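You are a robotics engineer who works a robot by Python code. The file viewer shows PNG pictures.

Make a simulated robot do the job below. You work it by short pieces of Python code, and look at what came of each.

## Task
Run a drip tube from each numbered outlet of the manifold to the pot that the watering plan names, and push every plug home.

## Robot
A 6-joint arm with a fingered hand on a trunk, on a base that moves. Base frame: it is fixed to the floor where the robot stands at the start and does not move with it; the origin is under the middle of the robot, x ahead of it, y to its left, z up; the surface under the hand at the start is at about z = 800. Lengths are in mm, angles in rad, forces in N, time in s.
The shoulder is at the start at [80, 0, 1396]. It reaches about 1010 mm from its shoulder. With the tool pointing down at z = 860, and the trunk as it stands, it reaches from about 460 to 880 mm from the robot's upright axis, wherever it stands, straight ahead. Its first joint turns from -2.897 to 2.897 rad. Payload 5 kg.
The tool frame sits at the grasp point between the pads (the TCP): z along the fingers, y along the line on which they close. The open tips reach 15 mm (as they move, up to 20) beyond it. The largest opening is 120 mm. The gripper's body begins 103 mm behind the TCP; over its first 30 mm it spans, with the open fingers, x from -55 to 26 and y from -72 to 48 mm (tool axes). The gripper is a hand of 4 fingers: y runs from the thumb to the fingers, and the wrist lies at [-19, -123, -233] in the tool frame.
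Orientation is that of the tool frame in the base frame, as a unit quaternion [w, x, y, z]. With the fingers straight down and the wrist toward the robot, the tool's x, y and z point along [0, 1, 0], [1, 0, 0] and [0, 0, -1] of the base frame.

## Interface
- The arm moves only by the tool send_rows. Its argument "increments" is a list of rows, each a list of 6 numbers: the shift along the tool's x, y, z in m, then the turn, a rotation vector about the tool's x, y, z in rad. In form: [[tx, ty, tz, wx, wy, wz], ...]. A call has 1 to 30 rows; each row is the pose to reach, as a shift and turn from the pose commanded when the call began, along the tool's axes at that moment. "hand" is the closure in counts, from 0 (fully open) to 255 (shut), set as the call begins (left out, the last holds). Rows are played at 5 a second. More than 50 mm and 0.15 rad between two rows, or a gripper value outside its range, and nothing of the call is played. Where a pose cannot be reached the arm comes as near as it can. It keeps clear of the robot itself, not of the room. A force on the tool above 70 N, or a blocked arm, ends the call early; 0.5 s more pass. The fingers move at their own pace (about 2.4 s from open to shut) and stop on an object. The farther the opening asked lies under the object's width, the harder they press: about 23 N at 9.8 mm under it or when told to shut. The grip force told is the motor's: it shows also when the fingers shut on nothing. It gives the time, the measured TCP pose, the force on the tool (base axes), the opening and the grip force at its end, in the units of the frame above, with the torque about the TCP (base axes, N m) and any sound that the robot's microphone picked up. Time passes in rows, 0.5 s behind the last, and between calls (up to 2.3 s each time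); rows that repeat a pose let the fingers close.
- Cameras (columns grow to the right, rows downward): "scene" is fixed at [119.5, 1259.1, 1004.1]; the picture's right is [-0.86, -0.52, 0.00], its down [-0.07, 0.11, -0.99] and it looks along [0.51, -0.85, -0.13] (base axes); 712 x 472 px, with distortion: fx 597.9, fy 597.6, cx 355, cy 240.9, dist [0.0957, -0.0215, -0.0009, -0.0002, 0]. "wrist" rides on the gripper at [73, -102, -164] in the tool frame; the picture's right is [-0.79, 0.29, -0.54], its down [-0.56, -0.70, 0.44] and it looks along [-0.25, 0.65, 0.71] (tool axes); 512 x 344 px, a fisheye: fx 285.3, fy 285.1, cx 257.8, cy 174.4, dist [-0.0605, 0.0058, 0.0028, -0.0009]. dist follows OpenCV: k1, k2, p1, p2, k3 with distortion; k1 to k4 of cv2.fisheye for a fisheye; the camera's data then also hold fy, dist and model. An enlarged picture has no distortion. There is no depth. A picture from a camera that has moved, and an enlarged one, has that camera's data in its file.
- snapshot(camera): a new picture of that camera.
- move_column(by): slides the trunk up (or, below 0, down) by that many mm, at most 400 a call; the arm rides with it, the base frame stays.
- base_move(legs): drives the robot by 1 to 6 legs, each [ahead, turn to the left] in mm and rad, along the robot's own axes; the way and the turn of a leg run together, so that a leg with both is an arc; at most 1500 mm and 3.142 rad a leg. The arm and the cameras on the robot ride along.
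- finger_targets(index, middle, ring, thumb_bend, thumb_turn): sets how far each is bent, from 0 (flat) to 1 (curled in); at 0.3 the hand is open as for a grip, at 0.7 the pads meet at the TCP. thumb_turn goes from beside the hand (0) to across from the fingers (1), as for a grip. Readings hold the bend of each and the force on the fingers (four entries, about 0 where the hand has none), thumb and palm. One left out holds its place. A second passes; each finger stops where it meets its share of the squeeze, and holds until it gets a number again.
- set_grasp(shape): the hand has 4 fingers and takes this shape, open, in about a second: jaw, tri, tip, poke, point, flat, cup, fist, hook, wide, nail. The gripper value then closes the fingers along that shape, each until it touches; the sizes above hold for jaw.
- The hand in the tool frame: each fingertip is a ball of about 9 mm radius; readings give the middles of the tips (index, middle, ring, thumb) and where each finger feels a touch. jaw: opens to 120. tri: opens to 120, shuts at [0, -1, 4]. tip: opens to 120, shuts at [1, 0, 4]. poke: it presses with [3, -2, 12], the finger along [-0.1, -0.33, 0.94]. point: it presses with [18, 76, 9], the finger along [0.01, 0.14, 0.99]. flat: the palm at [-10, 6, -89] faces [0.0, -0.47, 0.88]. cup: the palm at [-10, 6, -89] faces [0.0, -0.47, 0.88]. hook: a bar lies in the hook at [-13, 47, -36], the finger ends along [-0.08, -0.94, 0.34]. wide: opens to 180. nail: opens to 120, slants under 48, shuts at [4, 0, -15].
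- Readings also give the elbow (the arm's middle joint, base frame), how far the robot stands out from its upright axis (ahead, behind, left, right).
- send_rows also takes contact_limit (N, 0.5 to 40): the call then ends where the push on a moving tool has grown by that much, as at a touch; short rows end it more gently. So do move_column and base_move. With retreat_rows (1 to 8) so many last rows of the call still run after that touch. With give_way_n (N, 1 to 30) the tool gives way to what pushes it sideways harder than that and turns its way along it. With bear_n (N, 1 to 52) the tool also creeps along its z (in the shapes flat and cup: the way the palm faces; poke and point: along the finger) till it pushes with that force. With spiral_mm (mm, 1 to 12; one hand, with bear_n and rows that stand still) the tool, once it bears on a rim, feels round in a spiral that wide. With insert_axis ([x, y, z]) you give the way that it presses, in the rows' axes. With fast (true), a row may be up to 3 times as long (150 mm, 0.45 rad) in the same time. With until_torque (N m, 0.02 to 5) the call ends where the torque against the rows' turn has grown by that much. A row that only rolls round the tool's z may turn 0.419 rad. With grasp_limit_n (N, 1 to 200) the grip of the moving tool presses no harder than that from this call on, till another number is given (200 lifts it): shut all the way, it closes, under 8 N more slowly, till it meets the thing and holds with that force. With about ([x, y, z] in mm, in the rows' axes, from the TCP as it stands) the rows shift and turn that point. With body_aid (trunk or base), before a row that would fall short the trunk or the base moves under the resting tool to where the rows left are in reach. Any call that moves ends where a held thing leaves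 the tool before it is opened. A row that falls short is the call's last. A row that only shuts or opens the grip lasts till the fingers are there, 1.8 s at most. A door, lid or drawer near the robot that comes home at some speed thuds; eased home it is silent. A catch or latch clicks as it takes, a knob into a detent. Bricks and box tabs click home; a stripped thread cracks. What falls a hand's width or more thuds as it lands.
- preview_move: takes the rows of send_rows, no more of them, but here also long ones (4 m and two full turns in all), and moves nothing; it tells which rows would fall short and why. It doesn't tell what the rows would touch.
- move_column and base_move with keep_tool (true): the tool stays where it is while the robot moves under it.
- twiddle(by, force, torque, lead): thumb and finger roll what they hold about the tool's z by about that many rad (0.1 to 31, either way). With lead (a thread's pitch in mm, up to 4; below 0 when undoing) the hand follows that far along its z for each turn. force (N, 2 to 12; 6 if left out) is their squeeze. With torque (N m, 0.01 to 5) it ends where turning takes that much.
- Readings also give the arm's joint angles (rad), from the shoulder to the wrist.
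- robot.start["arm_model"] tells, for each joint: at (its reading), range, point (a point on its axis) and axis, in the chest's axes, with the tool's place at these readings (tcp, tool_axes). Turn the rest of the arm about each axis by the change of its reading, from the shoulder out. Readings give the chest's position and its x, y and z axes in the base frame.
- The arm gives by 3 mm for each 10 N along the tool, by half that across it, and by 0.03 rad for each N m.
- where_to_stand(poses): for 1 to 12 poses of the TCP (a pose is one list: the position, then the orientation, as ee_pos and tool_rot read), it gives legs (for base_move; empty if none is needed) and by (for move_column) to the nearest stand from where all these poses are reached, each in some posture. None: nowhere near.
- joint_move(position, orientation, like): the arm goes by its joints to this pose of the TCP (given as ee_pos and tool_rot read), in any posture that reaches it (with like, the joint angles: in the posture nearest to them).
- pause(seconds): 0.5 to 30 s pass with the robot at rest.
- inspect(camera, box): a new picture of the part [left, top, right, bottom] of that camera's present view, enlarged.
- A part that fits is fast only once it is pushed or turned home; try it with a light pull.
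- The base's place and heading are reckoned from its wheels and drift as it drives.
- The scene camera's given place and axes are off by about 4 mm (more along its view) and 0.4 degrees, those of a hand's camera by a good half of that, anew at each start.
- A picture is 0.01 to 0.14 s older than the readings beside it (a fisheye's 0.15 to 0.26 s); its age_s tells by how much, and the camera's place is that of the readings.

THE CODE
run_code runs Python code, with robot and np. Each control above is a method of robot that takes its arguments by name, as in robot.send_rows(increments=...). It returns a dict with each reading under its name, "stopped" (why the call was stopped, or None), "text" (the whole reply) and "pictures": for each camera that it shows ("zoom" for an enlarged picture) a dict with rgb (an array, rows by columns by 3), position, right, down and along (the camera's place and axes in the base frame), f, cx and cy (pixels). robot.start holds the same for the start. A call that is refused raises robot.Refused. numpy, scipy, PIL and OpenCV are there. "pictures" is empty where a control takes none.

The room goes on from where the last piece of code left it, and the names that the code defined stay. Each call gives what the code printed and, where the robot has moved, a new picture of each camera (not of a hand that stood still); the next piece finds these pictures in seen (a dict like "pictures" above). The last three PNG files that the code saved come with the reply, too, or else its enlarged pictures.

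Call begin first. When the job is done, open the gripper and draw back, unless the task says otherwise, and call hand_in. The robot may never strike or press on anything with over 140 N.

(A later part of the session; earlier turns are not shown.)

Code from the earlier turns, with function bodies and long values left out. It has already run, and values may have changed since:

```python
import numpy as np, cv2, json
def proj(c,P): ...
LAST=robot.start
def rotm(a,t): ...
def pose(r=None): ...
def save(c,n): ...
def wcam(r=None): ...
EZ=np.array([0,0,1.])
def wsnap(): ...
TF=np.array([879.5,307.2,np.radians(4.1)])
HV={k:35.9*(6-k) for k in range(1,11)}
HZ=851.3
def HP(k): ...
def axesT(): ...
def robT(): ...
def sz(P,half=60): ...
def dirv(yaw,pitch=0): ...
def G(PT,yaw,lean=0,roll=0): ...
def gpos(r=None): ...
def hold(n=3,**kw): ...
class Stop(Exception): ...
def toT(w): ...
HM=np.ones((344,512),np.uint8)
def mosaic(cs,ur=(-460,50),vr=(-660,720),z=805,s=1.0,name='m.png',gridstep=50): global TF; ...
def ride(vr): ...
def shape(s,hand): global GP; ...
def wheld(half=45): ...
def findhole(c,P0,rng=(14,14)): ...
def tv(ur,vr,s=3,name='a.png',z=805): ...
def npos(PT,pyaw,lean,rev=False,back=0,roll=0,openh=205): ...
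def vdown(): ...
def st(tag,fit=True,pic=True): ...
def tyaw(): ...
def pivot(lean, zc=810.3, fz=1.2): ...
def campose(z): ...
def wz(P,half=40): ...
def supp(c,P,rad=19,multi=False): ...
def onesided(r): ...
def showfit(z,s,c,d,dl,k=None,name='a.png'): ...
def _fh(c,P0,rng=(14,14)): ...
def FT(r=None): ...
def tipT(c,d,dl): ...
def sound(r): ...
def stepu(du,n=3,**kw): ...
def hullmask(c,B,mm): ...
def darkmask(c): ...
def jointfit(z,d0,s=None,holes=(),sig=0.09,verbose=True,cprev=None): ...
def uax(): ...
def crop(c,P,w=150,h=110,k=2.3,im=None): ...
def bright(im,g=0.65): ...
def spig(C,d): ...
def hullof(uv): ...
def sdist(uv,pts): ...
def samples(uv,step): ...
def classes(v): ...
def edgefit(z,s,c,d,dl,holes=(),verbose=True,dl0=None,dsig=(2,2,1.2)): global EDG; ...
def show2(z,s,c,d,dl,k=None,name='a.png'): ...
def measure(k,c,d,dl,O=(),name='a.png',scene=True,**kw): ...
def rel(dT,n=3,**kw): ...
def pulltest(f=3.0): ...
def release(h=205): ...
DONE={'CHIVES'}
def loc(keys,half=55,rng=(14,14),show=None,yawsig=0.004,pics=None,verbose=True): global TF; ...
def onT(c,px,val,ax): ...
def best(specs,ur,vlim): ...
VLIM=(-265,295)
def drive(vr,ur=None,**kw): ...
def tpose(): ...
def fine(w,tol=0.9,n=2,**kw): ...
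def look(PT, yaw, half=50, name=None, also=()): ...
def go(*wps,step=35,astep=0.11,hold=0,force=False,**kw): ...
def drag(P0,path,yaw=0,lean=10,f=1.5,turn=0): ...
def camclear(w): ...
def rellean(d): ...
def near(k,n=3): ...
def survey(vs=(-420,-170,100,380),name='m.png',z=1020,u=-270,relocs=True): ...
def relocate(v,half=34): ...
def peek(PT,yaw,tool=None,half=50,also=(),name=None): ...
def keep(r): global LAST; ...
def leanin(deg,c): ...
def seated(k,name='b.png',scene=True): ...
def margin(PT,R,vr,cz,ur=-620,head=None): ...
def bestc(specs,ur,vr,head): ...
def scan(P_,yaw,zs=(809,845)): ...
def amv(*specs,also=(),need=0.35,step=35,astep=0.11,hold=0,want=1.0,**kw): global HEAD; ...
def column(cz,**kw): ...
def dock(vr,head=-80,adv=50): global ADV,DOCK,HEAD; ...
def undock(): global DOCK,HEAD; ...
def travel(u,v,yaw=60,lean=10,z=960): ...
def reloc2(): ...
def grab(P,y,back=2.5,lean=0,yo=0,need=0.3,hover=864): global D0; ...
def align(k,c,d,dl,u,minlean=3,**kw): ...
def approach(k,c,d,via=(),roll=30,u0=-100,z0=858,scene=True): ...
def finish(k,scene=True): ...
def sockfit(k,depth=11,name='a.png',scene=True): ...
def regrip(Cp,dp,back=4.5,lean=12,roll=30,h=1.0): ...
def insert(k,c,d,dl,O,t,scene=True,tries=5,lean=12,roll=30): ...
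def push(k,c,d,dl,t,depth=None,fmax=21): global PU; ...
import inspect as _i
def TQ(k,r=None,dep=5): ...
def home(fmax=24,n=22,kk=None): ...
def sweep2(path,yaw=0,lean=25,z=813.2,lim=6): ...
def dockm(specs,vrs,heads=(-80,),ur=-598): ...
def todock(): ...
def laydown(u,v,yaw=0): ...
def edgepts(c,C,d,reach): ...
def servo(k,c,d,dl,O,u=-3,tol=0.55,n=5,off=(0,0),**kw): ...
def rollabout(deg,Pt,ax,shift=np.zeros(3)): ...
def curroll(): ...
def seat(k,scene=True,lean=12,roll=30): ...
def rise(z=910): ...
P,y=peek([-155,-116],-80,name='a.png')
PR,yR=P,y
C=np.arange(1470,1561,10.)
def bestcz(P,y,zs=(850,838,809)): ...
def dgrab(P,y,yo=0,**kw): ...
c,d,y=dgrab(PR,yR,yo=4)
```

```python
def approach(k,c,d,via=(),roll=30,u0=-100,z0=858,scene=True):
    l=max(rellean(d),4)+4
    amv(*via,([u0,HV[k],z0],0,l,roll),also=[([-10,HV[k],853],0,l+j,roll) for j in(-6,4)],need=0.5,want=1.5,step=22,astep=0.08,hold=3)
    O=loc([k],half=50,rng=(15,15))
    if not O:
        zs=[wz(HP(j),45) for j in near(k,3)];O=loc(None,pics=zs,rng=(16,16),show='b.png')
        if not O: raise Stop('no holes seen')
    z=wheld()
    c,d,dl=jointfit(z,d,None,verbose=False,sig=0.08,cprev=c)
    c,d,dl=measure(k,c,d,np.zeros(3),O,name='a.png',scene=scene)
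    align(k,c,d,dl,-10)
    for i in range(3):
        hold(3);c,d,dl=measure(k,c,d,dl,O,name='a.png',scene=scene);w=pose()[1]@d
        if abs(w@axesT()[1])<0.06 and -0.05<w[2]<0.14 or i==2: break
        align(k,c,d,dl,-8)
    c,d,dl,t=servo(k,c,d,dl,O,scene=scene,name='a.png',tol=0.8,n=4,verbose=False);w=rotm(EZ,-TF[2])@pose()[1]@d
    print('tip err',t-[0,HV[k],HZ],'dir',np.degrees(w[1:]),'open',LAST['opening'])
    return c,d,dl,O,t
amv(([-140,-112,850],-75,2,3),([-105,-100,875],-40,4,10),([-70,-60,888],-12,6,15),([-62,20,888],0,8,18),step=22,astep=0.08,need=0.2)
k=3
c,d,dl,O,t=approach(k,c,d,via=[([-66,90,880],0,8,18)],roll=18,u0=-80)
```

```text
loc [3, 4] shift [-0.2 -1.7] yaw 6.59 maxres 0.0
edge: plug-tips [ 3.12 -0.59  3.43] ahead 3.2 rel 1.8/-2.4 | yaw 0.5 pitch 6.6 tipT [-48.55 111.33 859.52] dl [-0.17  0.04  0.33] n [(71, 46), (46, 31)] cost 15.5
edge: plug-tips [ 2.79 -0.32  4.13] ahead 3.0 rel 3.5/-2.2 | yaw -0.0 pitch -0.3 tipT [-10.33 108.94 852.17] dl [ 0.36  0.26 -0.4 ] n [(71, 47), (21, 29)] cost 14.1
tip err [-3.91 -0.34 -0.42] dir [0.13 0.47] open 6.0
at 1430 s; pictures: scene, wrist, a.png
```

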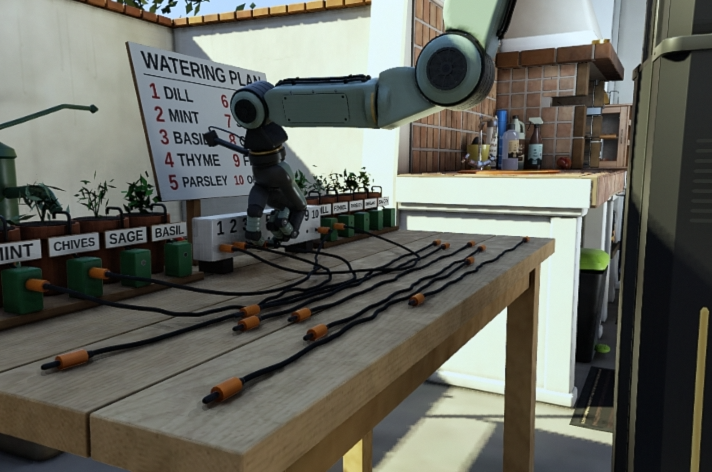

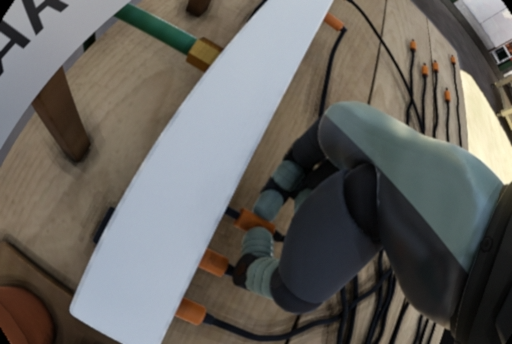

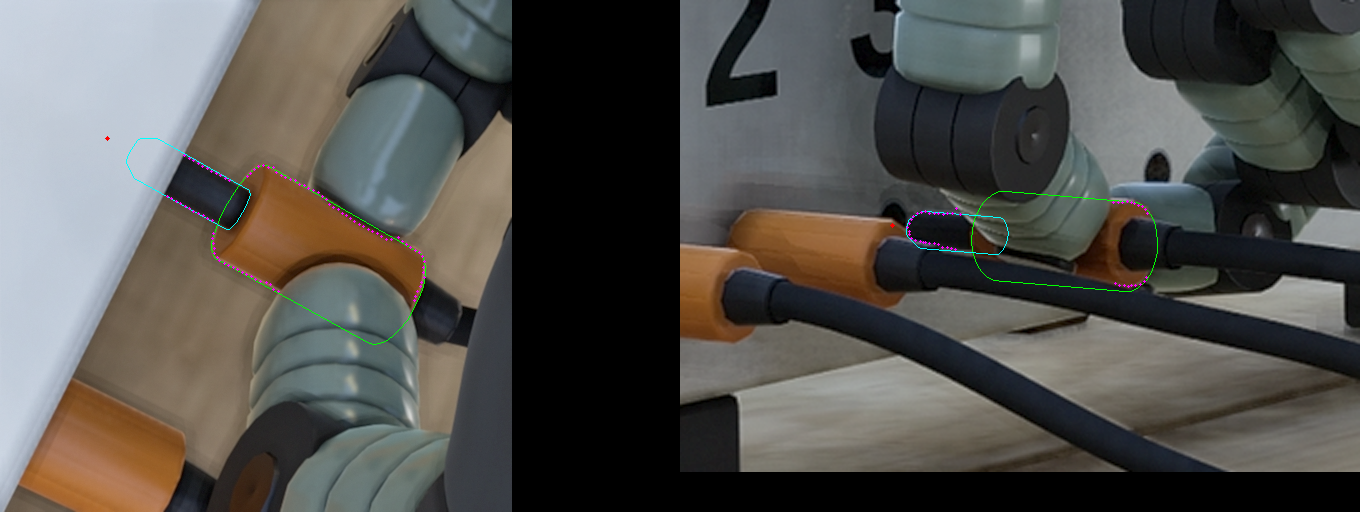

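```python
def put(k,c,d,dl,O,t,scene=True,roll=30):
    res=push(k,c,d,dl,t,depth=8.3,fmax=8);print(res,PU)
    if res=='blocked' and PU<=6.5: rel([-6,0,0],2);return res
    if res!='snap': res=seat(k,scene=scene,roll=roll);print(res)
    if res=='snap': print('holds',finish(k,scene=scene))
    return res
res=put(k,c,d,dl,O,t)
```

```text
-3.3:0.2 0.4:-0.2 1.6:0.2 2.5:-0.0 4.7:1.9 6.3:3.4 6.5:3.1 8.9:3.0 [-2.96 -1.    0.06]
parked 8.878418943476785
3 depth 9.4 yaw 1.7 pitch 3.8 dl [ 0.29  0.49 -0.65] [69, 16]
regrip 6.7 23.3 [-1.51 -1.37  0.11]
5.0(-3.1,-0.1|67,-19) 7.9(-2.4,0.4|124,-62) 7.8(-1.4,0.4|52,37) 9.4(-0.5,-0.3|71,-26) 10.6(-0.8,-1.1|0,-45) 12.1(-1.7,-0.7|36,-34) 9.4(-2.2,-1.5|-3,0) ['heard: snap']
snap
pull [ 4.02 -2.25 -3.09] []
loc [4, 5, 4, 5, 6] shift [-0.08  0.48] yaw 6.64 maxres 15.6
holds True
at 1464 s; pictures: scene, wrist, a.png, b.png
```

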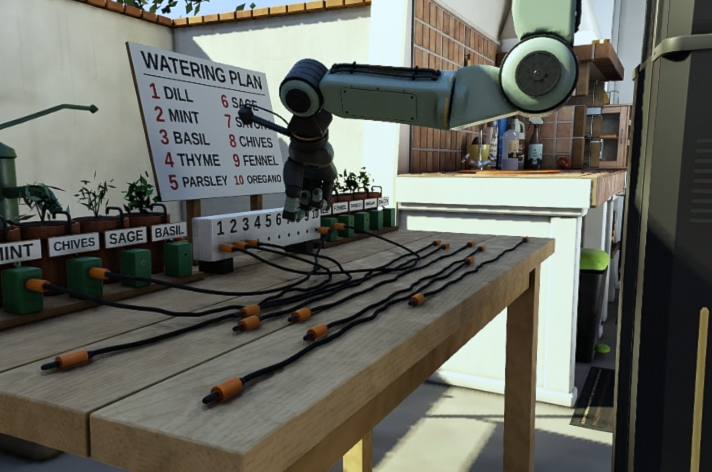

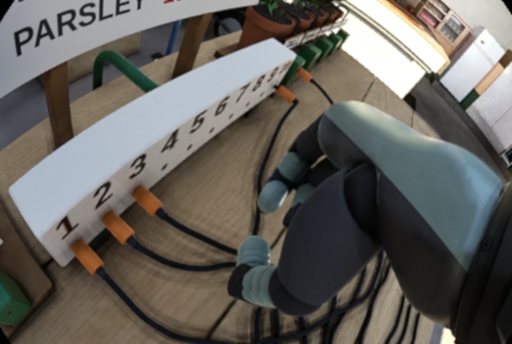

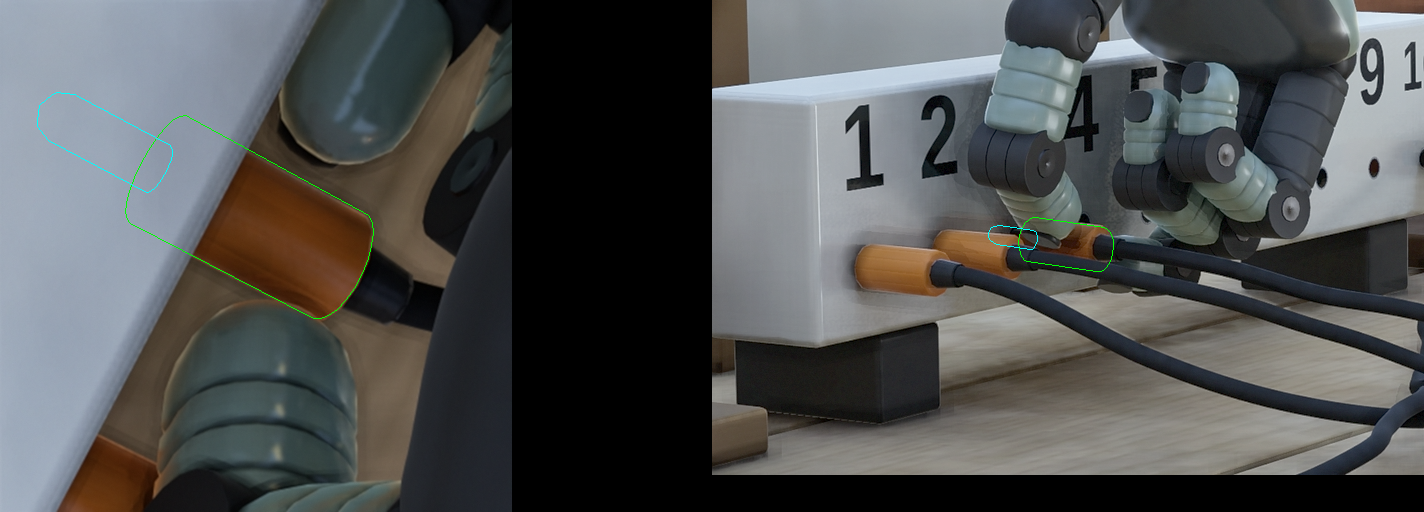

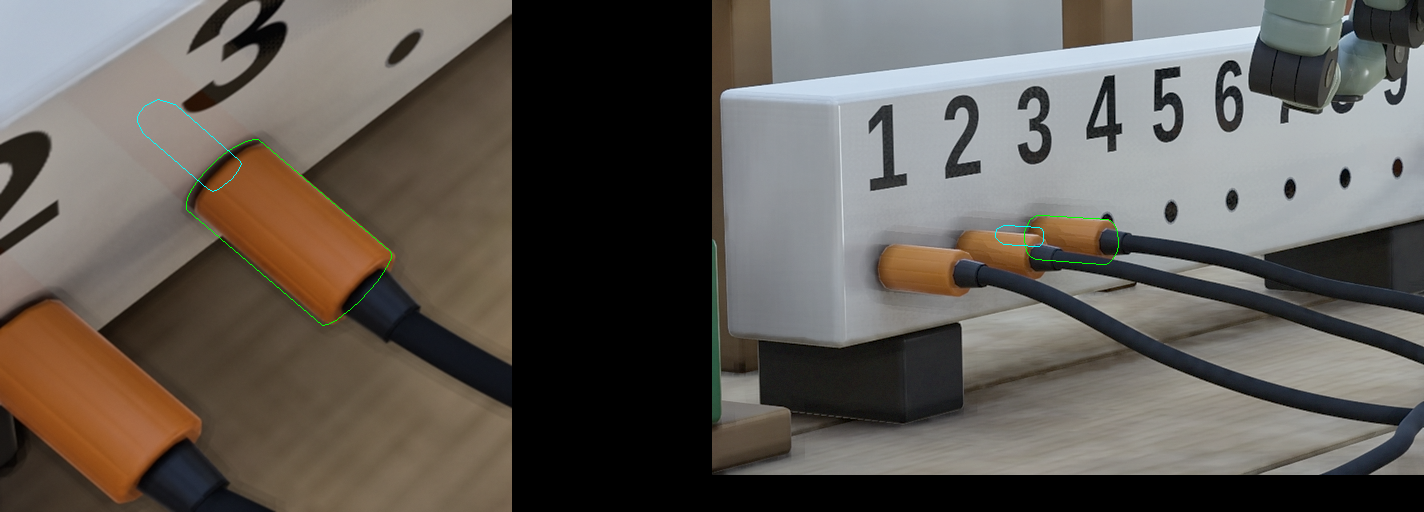

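```python
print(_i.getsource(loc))
r=keep(robot.base_move(legs=[[-14.,0]],keep_tool=True))
undock()
amv(([-200,170,960],65,5),hold=2);reloc2()
P,y=peek([-180,620],80,name='a.png');print(P,y)
```

```text
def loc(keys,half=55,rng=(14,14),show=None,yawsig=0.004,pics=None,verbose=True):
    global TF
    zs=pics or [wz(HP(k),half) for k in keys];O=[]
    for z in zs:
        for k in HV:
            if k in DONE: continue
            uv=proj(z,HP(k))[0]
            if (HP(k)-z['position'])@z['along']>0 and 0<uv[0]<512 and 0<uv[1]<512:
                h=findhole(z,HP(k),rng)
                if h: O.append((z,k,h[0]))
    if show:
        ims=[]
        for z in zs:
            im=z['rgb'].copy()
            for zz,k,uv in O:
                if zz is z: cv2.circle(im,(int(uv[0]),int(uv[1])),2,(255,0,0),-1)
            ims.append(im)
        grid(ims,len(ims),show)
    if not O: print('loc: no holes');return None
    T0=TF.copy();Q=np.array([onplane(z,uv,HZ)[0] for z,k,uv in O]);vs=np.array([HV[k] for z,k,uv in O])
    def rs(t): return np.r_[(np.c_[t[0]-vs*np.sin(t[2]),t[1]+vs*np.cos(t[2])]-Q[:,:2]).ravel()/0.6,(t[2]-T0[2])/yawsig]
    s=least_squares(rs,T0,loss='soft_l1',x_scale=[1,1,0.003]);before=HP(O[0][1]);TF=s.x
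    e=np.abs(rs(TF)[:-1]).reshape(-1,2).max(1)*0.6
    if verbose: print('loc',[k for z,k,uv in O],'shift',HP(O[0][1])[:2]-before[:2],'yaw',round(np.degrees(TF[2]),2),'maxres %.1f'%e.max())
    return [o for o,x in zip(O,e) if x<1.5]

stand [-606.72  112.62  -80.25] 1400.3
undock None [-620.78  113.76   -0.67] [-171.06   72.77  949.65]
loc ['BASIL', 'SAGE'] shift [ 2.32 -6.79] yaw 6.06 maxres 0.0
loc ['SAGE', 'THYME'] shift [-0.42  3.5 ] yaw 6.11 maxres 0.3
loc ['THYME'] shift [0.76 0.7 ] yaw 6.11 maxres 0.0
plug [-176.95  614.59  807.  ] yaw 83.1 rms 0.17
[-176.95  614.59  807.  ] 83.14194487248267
at 1492 s; pictures: scene, wrist, a.png
```

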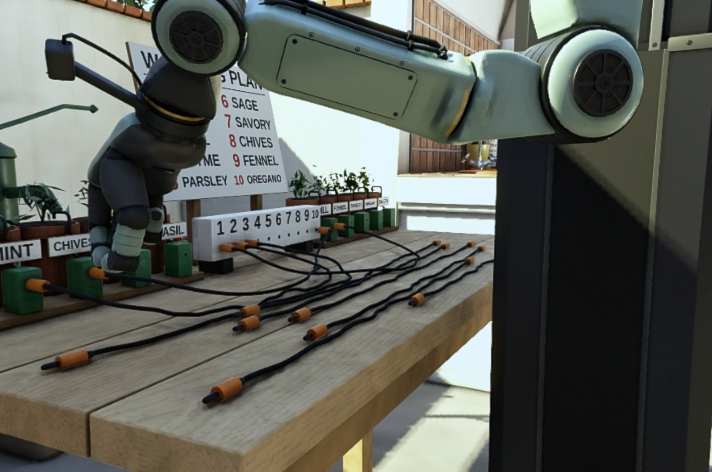

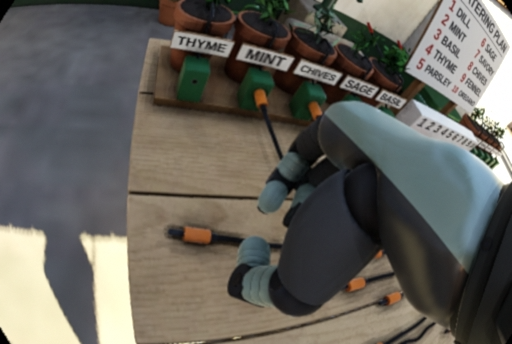

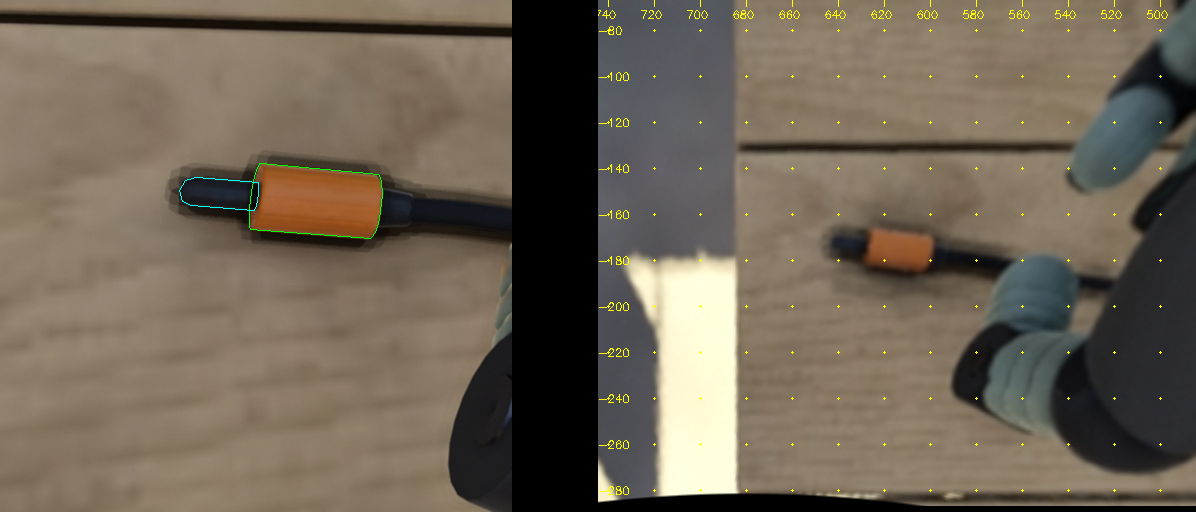

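```python
exec(_i.getsource(loc).replace("s=least_squares(rs,T0,loss='soft_l1',x_scale=[1,1,0.003]);","s=least_squares(rs,T0,loss='soft_l1',x_scale=[1,1,0.003]);s=least_squares(rs,s.x,loss='cauchy',f_scale=1.5,x_scale=[1,1,0.003]);"))
c,d,y=grab(P,y)
k='BASIL'
amv(([-150,590,872],55,3,3),([-115,520,895],20,5,8),([-105,400,900],0,6,12),([-100,200,895],0,8,18),step=22,astep=0.08,need=0.3)
print(FT(),LAST['opening'])
c,d,dl,O,t=approach(k,c,d,via=[([-98,250,880],0,8,20)],roll=20,u0=-95)
```

```text
plug [-175.77  614.42  807.  ] yaw 82.5 rms 0.13
bear [809.14 810.97] [0.02, -0.76, 1.88] [4.3, 0.1, 0.0, 0.0, 0.0, 0.1]
shut 8.9 5.3 [810.04 811.26] [0.64, -0.39, 3.04]
edge: plug-tips [ 0.73 -0.45  3.44] ahead 0.6 rel -2.6/-7.9 | yaw 90.7 pitch 2.5 tipT [-179.2   644.09  835.28] dl [0. 0. 0.] n [(69, 44)] cost 11.2
held 6.1 22.7
[-0.22 -0.18  0.1 ] 5.5
loc ['BASIL'] shift [ 0.33 -1.98] yaw 6.11 maxres 0.0
edge: plug-tips [1.27 0.1  3.36] ahead 1.2 rel -0.6/2.8 | yaw -5.6 pitch 7.0 tipT [-61.9  270.94 860.02] dl [-0.08  0.01  0.18] n [(68, 47), (52, 19)] cost 14.1
edge: plug-tips [ 1.38 -0.35  3.42] ahead 1.4 rel 0.7/3.8 | yaw -0.7 pitch 1.9 tipT [-10.92 265.79 852.55] dl [ 0.14 -0.02 -0.56] n [(68, 47), (54, 23)] cost 17.1
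tip err [-1.7   0.21  0.06] dir [0.27 4.05] open 6.0
at 1522 s; pictures: scene, wrist, g.png, a.png
```

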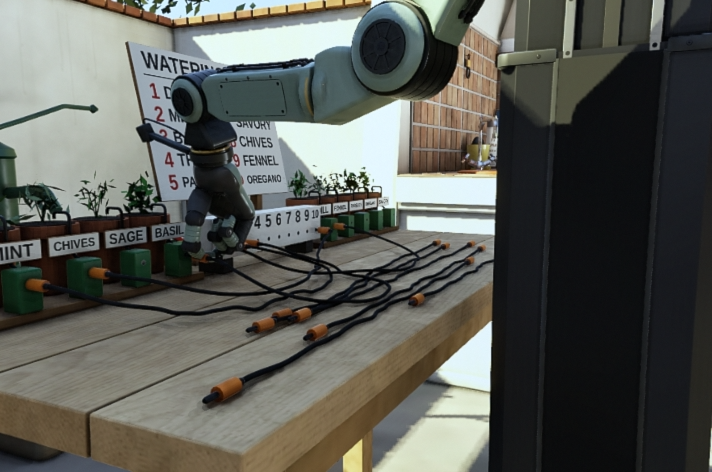

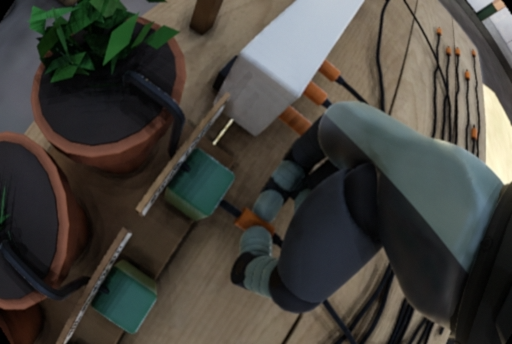

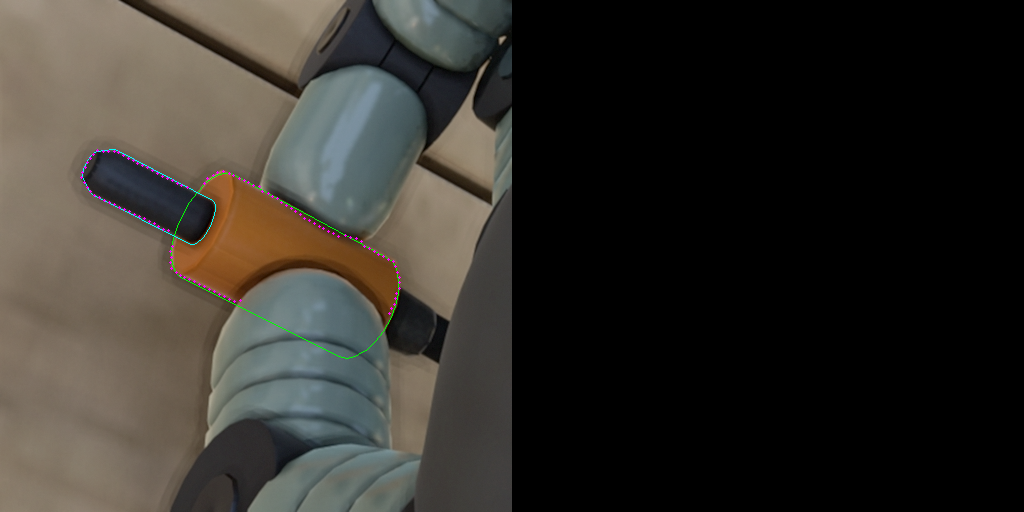

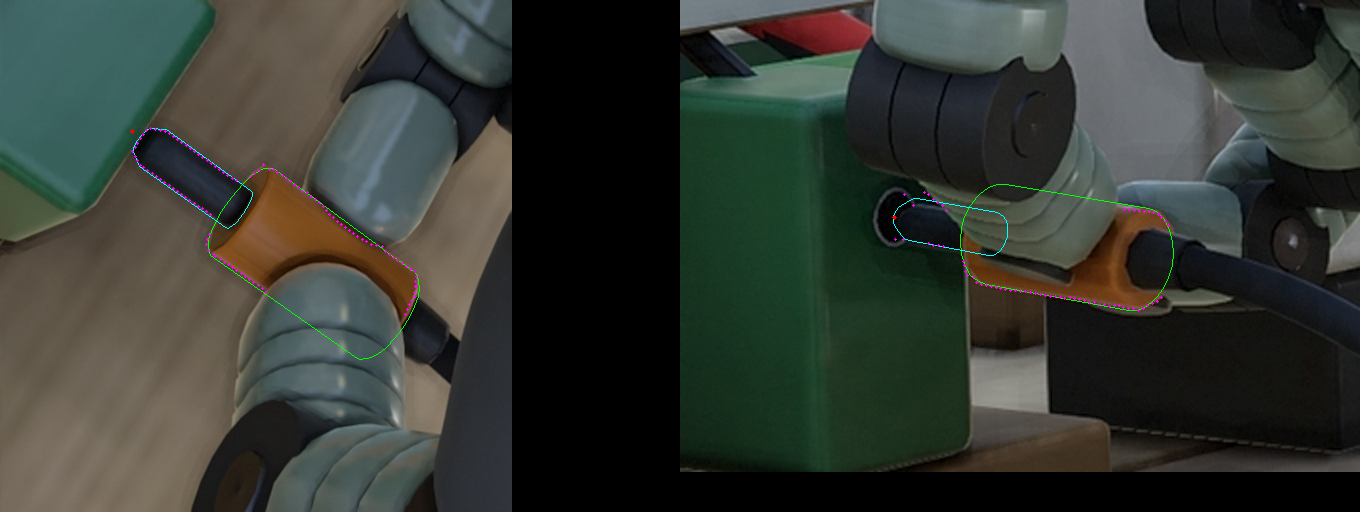

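```python
res=put(k,c,d,dl,O,t)
```

```text
-0.5:-0.3 0.6:-0.2 1.6:0.4 2.6:3.1 3.1:4.8 [-4.82 -1.38 -0.59]
blocked 3.089608008051802
at 1526 s; pictures: scene, wrist
```

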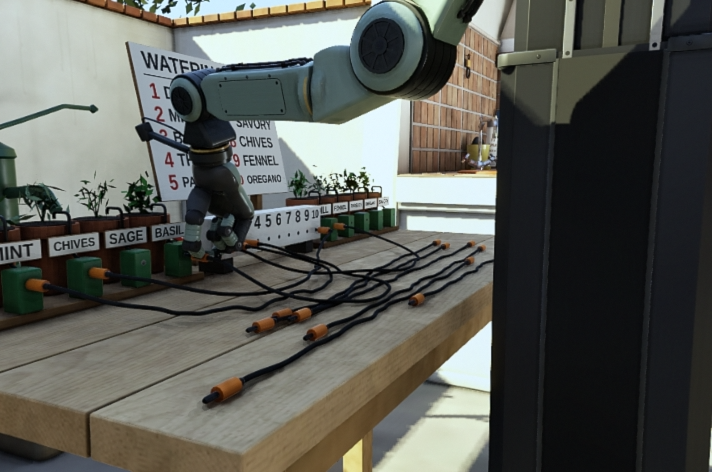

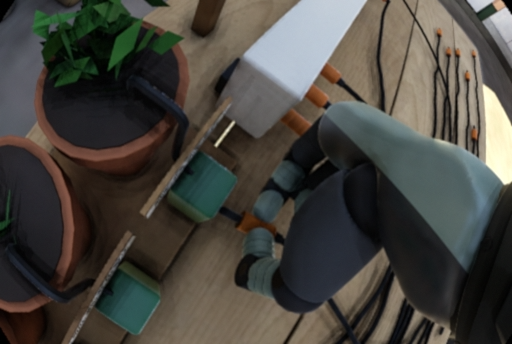

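```python
c,d,dl=measure(k,c,d,dl,O,name='a.png');print(FT(),gpos(),LAST['opening'])
```

```text
edge: plug-tips [ 1.54 -0.48  3.79] ahead 1.6 rel 0.4/-5.1 | yaw 7.7 pitch 5.4 tipT [ -1.66 270.7  852.67] dl [-0.24 -0.2   0.18] n [(59, 46), (58, 28)] cost 22.8
[-0.09 -0.13 -0.25] [-31.78 262.48 851.76] 5.5
at 1526 s; pictures: a.png
```

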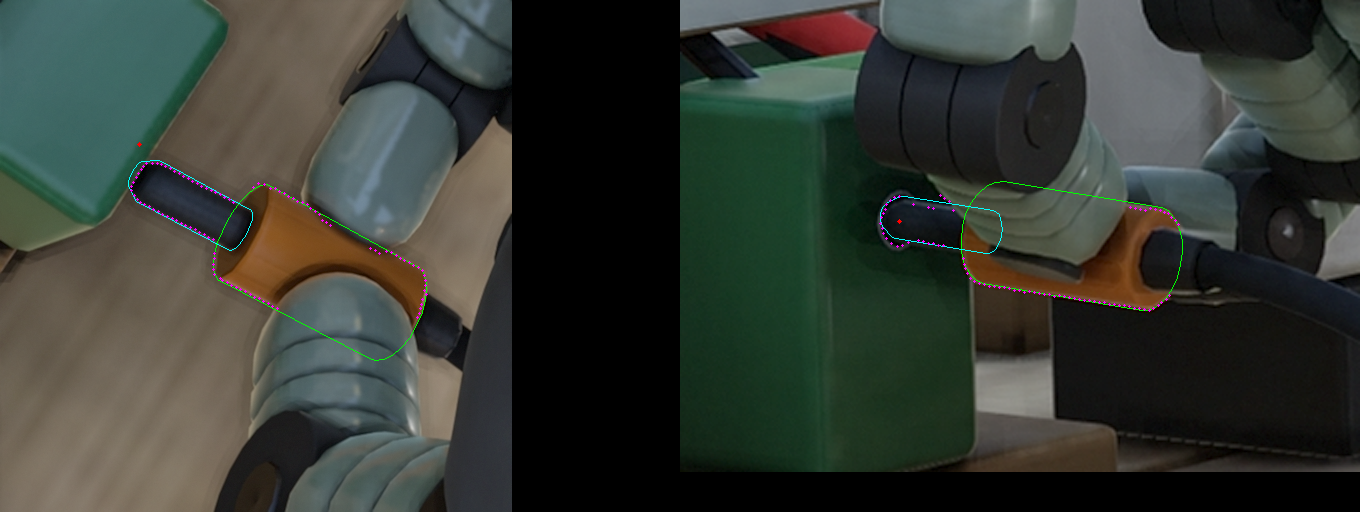

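```python
def retry(k,c,d,dl,O,scene=True):
    for i in range(3):
        c,d,dl=measure(k,c,d,dl,O,name='g.png',scene=scene);w=pose()[1]@d
        if abs(w@axesT()[1])<0.06 and -0.05<w[2]<0.12 or i==2: break
        align(k,c,d,dl,-7);hold(3)
    c,d,dl,t=servo(k,c,d,dl,O,scene=scene,name='g.png',tol=0.8,n=4,verbose=False);w=rotm(EZ,-TF[2])@pose()[1]@d
    print('tip err',t-[0,HV[k],HZ],'dir',np.degrees(w[1:]),'open',LAST['opening'])
    return c,d,dl,t
c,d,dl,t=retry(k,c,d,dl,O)
res=put(k,c,d,dl,O,t)
```

```text
edge: plug-tips [ 1.4  -0.49  3.79] ahead 1.5 rel 0.7/-5.0 | yaw 7.7 pitch 5.1 tipT [ -1.72 270.76 852.53] dl [-0.3  -0.27  0.17] n [(58, 46), (58, 31)] cost 24.0
edge: plug-tips [-0.32 -0.79  4.43] ahead -0.4 rel -1.7/-6.4 | yaw 0.5 pitch 4.9 tipT [ -6.95 266.91 852.11] dl [-0.35 -0.16  0.5 ] n [(60, 44), (56, 20)] cost 18.4
tip err [-3.18 -0.58 -0.38] dir [-3.8   5.55] open 5.8
-0.9:-0.2 -0.3:0.5 1.7:1.0 2.9:2.7 3.7:3.8 5.9:5.3 6.0:7.9 6.1:11.1 [-11.15   1.64   3.27]
blocked 6.101199311340082
at 1537 s; pictures: scene, wrist, g.png
```

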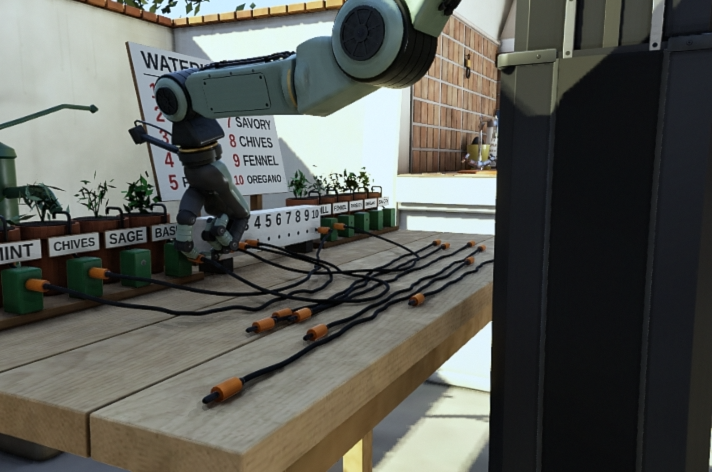

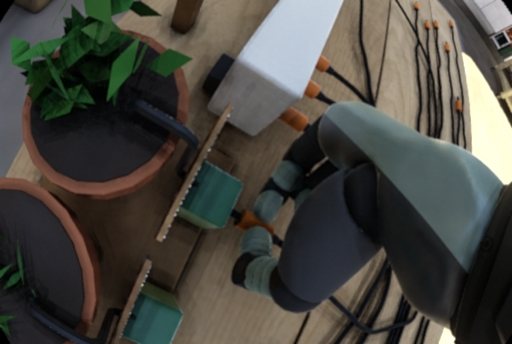

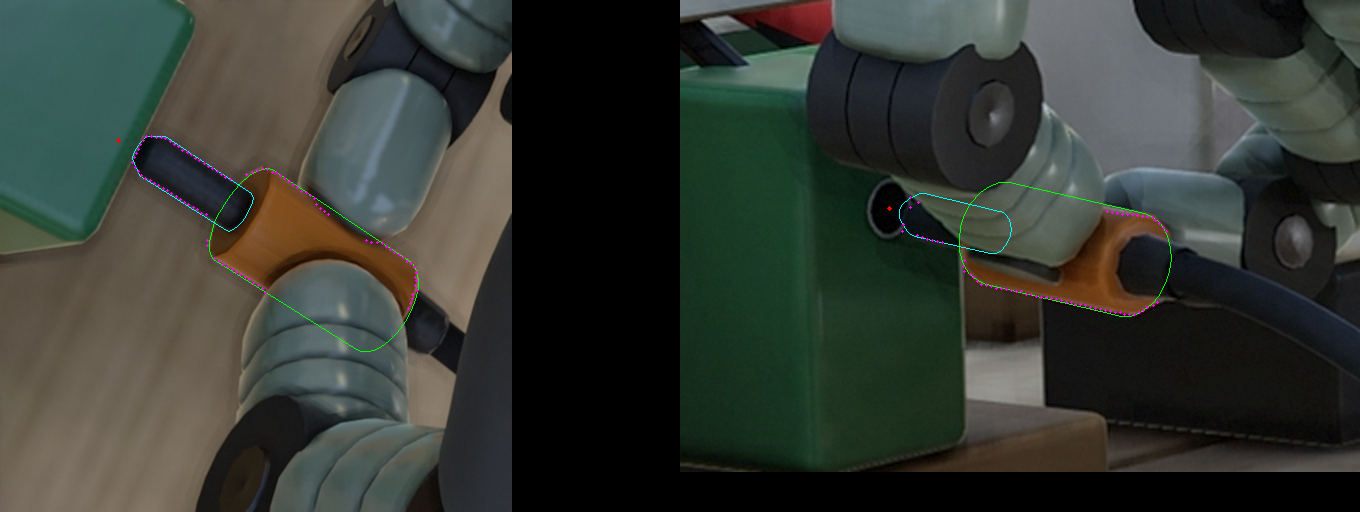

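```python
print(FT(),gpos(),LAST['opening'],LAST['finger forces'],[l for l in LAST['text'].split('\n') if 'touch' in l])
p,R=toT(pose());print(R.round(2))
c,d,dl=measure(k,c,d,dl,O,name='a.png')
s=sz(HP(k)+[0,0,20],90);save(bright(s['rgb']),'b.png')
```

```text
[-1.79  1.51  2.36] [-26.45 265.97 852.33] 5.4 [19.4, 0.0, 0.1, 0.0, 21.0, 0.0] ['touch: [[3.9, 3.8, -11.4], -, -, [4.0, -8.3, -13.0]]']
[[ 1.   -0.07  0.05]
 [-0.09 -0.94  0.34]
 [ 0.02 -0.34 -0.94]]
edge: plug-tips [ 2.05 -0.48  4.14] ahead 1.8 rel -4.1/-1.5 | yaw -4.8 pitch 5.7 tipT [  6.48 265.63 851.46] dl [-0.12  0.29  0.94] n [(46, 9), (53, 6)] cost 10.6
at 1537 s; pictures: a.png, b.png
```

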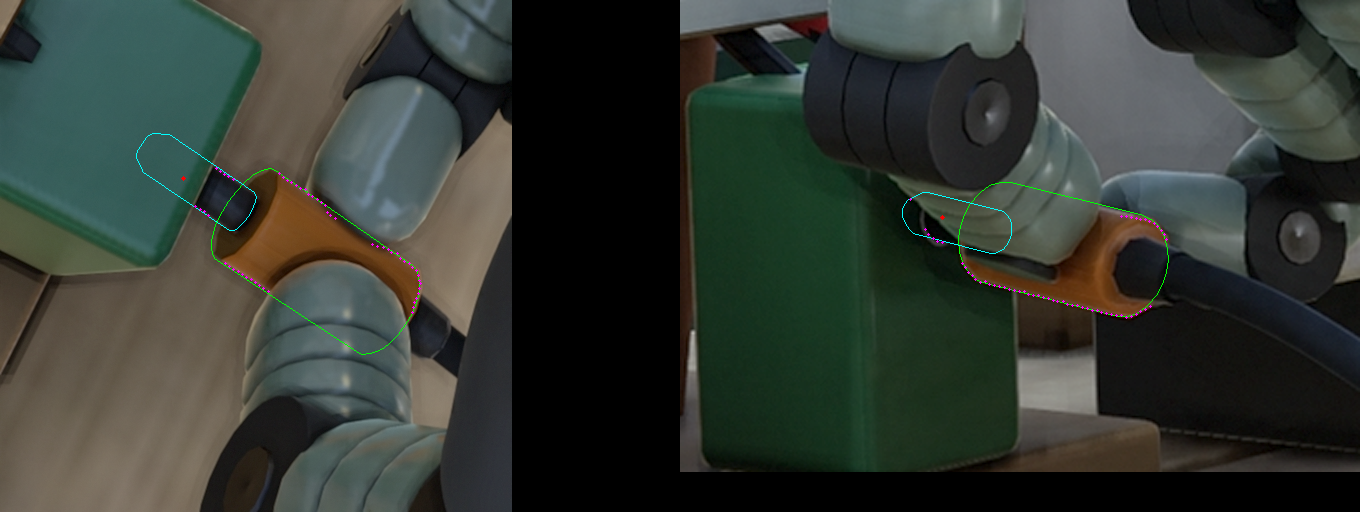

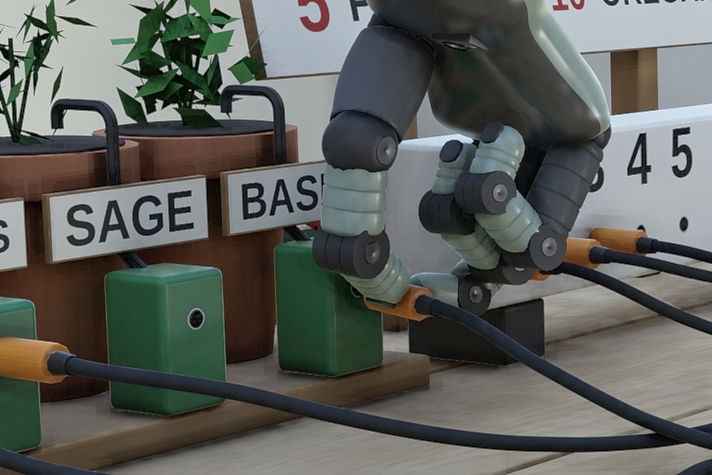

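```python
def push(k,c,d,dl,t,depth=8.3,fmax=8):
    global PU
    log=[];p0=tpose()[0];PU=t[0]
    for i in range(22):
        f=FT();M=TQ(k,dep=max(PU,0)/2)-[0,12,0];e=np.array([-M[2],M[1]])/28
        side=np.clip(0.25*e+0.1*f[1:],-1,1)*(PU>2.2 and np.hypot(*e)>1.2)
        du=0 if f[0]<-fmax+1.5 and side.any() else 1.8
        r=rel([du,*side],2);f=FT();u=PU=t[0]+(tpose()[0]-p0)@axesT()[0];log.append('%.1f:%.1f(%.1f,%.1f)'%(u,-f[0],f[1],f[2]))
        if any('snap' in s or 'click' in s for s in sound(r)): print(' '.join(log),f,sound(r));return 'snap'
        if r['stopped']: raise Stop(r['stopped'])
        if u<2.8 and f[0]<-3.8 or f[0]<-fmax-2 or np.hypot(f[1],f[2])>8: print(' '.join(log),f);return 'blocked'
        if depth and u>depth: print(' '.join(log),f);return 'parked'
    print(' '.join(log));return 'blocked'
rel([0,0.5,1.2],2)
res=put(k,c,d,dl,O,np.array([6.0,HV[k],HZ]))
```

```text
6.6:4.0(0.7,1.1) 6.6:6.6(0.0,1.5) 9.8:7.3(-0.5,1.3) [-7.26 -0.52  1.28]
parked 9.762226589032506
BASIL depth 9.0 yaw -3.2 pitch 4.8 dl [-0.66  0.36 -0.34] [76, 61]
regrip 5.8 23.7 [-0.8  -1.47  0.39]
3.5(-2.3,0.6|68,14) 6.2(-2.7,-0.0|56,61) 7.1(-2.1,-0.5|35,0) 9.6(-2.7,-0.3|32,13) 11.1(-2.1,0.3|56,4) 11.4(-2.3,-0.1|85,36) 12.8(-1.4,-0.4|40,-11) 13.3(-1.0,0.3|100,-37) 9.0(-1.7,-1.1|42,-26) ['heard: snap']
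snap
pull [ 3.71 -1.42 -3.43] []
loc ['SAGE', 'FENNEL', 'PARSLEY', 'OREGANO'] shift [ -0.28 -11.19] yaw 6.24 maxres 9.7
holds True
at 1571 s; pictures: scene, wrist, a.png, b.png
```

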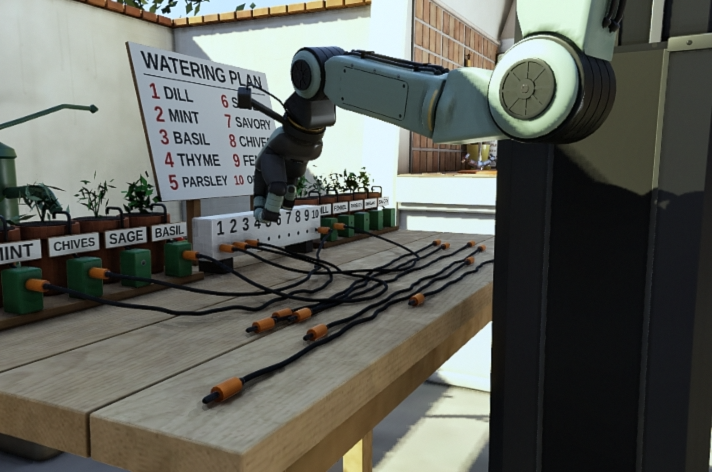

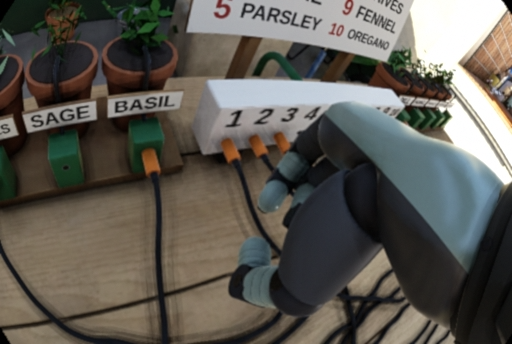

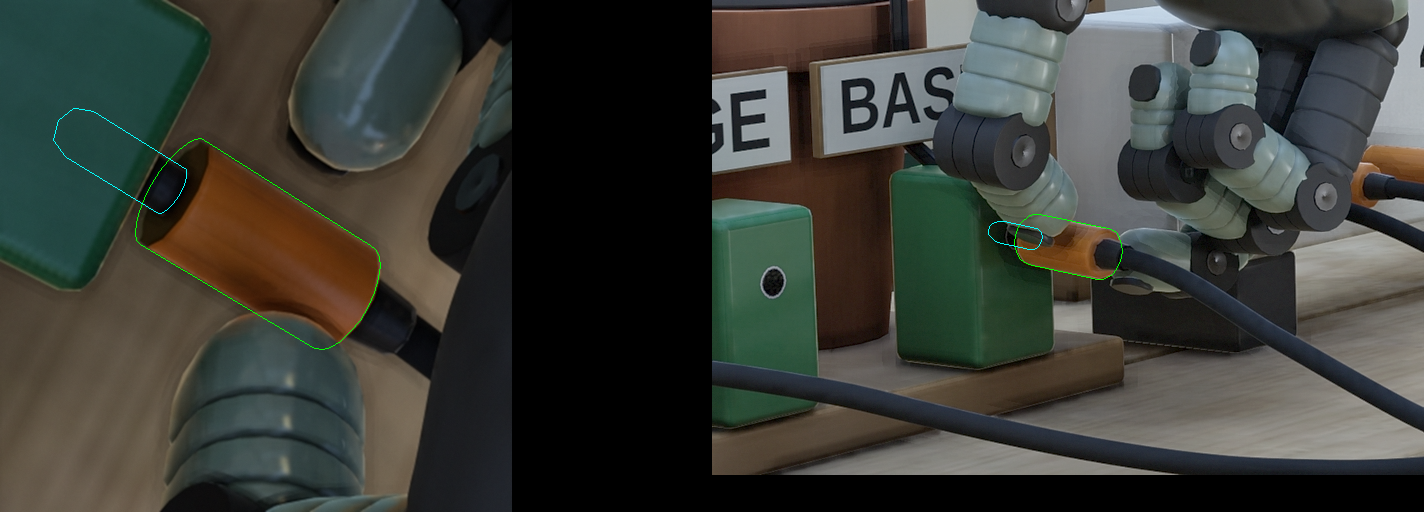

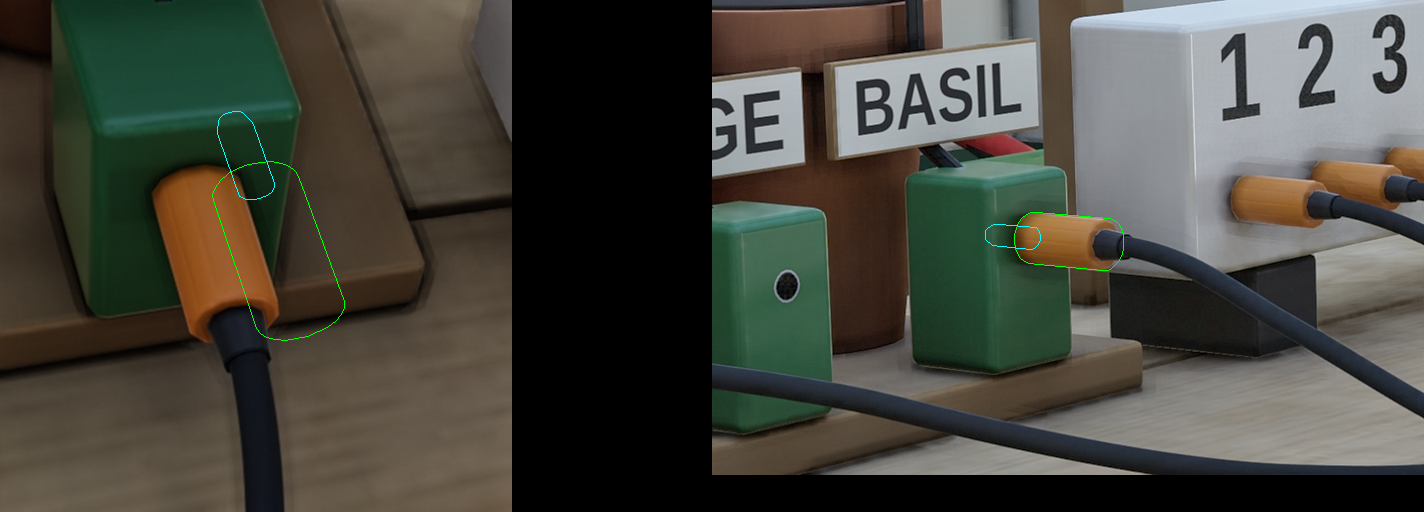

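```python
exec(_i.getsource(relocate).replace("if ray@c['along']>0 and","if np.linalg.norm(ray)<470 and ray@c['along']>0 and"))
loc(['SAGE'],half=40,rng=(16,16))
def survey(vs=(-250,50,380),name='m.png',z=1020,u=-290):
    cs=[]
    if abs(gpos()[1]-vs[-1])<abs(gpos()[1]-vs[0]): vs=vs[::-1]
    rise()
    for i,v in enumerate(vs):
        vr=np.clip(v-60,*VLIM)
        if i and abs(vr-robT()[1])>40: ride(vr)
        amv(([u,v,z],75 if v>-300 else 45,0),hold=2)
        relocate(v,36);cs.append((wsnap(),TF.copy()))
    mosaic(cs,name=name);return cs
cs=survey()
```

```text
loc ['SAGE'] shift [-0.13  9.73] yaw 6.24 maxres 0.0
no socket in view
no socket in view
no socket in view
at 1579 s; pictures: scene, wrist, m.png
```

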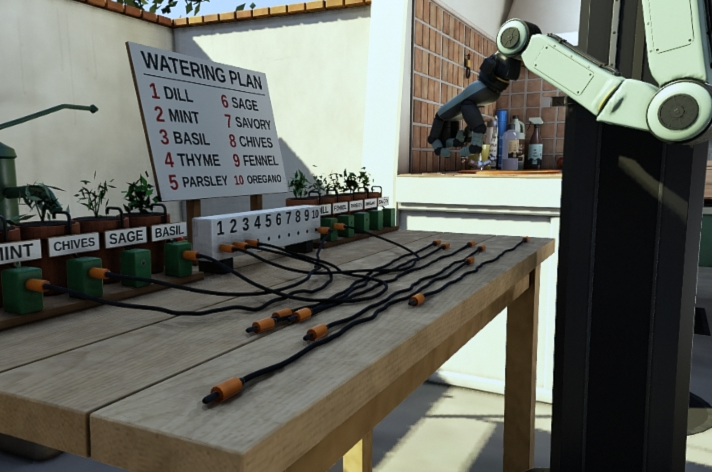

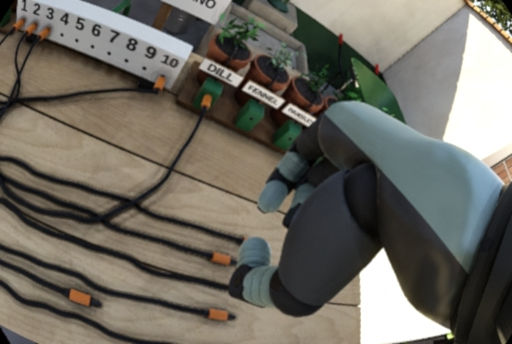

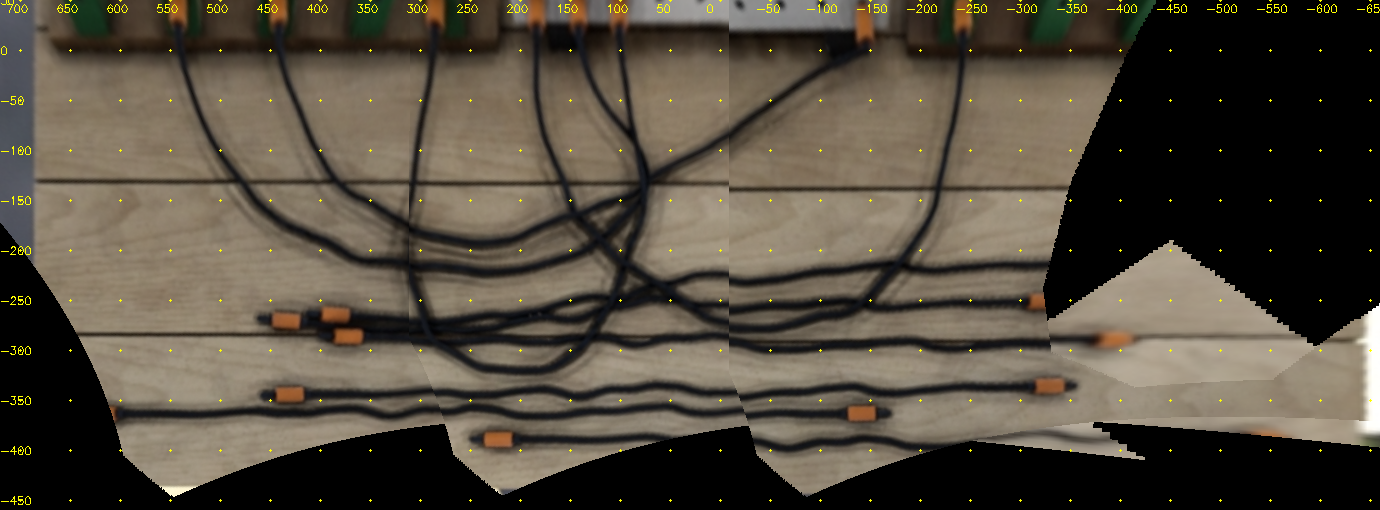

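```python
exec(_i.getsource(relocate).replace("if np.linalg.norm(ray)<470 and","if (np.linalg.norm(ray)<470 or np.linalg.norm(ray)<720 and ray@axesT()[0]>0.45*np.linalg.norm(ray)) and") if 0 else '''
def relocate(v,half=34):
    c=wcam();vis=[];eu=axesT()[0]
    for k in HV:
        if k in DONE: continue
        uv=proj(c,HP(k))[0];ray=HP(k)-c['position'];D=np.linalg.norm(ray)
        if (D<470 and ray@eu>0.15*D or D<750 and ray@eu>0.42*D) and ray@c['along']>0 and 20<uv[0]<490 and 20<uv[1]<325 and HM[int(uv[1])-12:int(uv[1])+12,int(uv[0])-12:int(uv[0])+12].all(): vis.append((D*(1 if isinstance(k,str) else 1.15),k))
    vis=[k for _,k in sorted(vis,key=lambda t:t[0])][:2]
    return loc(vis,half=half,rng=(15,15)) if vis else print('no socket in view')
''')
relocate(-250,40)
P,y=peek([-356,-142],-90,name='a.png');print(P,y,robT())
def sidem(specs):
    V,C=np.meshgrid(np.arange(VLIM[0],VLIM[1]+1,20.),np.arange(1220,1561,10.))
    M=np.array([margin(*toT(G(*s)),V,C,robT()[0],0) for s in specs]);A=M.min(0);i=np.unravel_index(A.argmax(),A.shape)
    print('each',M.max((1,2)).round(1),'all',A.max().round(2),V[i],C[i])
sidem([([P[0],P[1],z],y,0) for z in (809,838,850)])
```

```text
loc ['FENNEL', 'PARSLEY', 7, 8, 9] shift [-5.84 -2.84] yaw 6.53 maxres 1.2
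stand [-616.34 -243.67   -0.28] 1527.3
loc ['FENNEL', 'PARSLEY', 'FENNEL', 'PARSLEY', 'OREGANO', 'SAVORY'] shift [2.4  0.17] yaw 6.61 maxres 2.0
plug [-358.19 -136.99  807.  ] yaw -89.5 rms 0.17
[-358.19 -136.99  807.  ] -89.47651540334557 [-618.65 -242.77   -0.35]
each [1.5 0.7 0.5] all 0.51 15.0 1560.0
at 1584 s; pictures: scene, wrist, a.png
```

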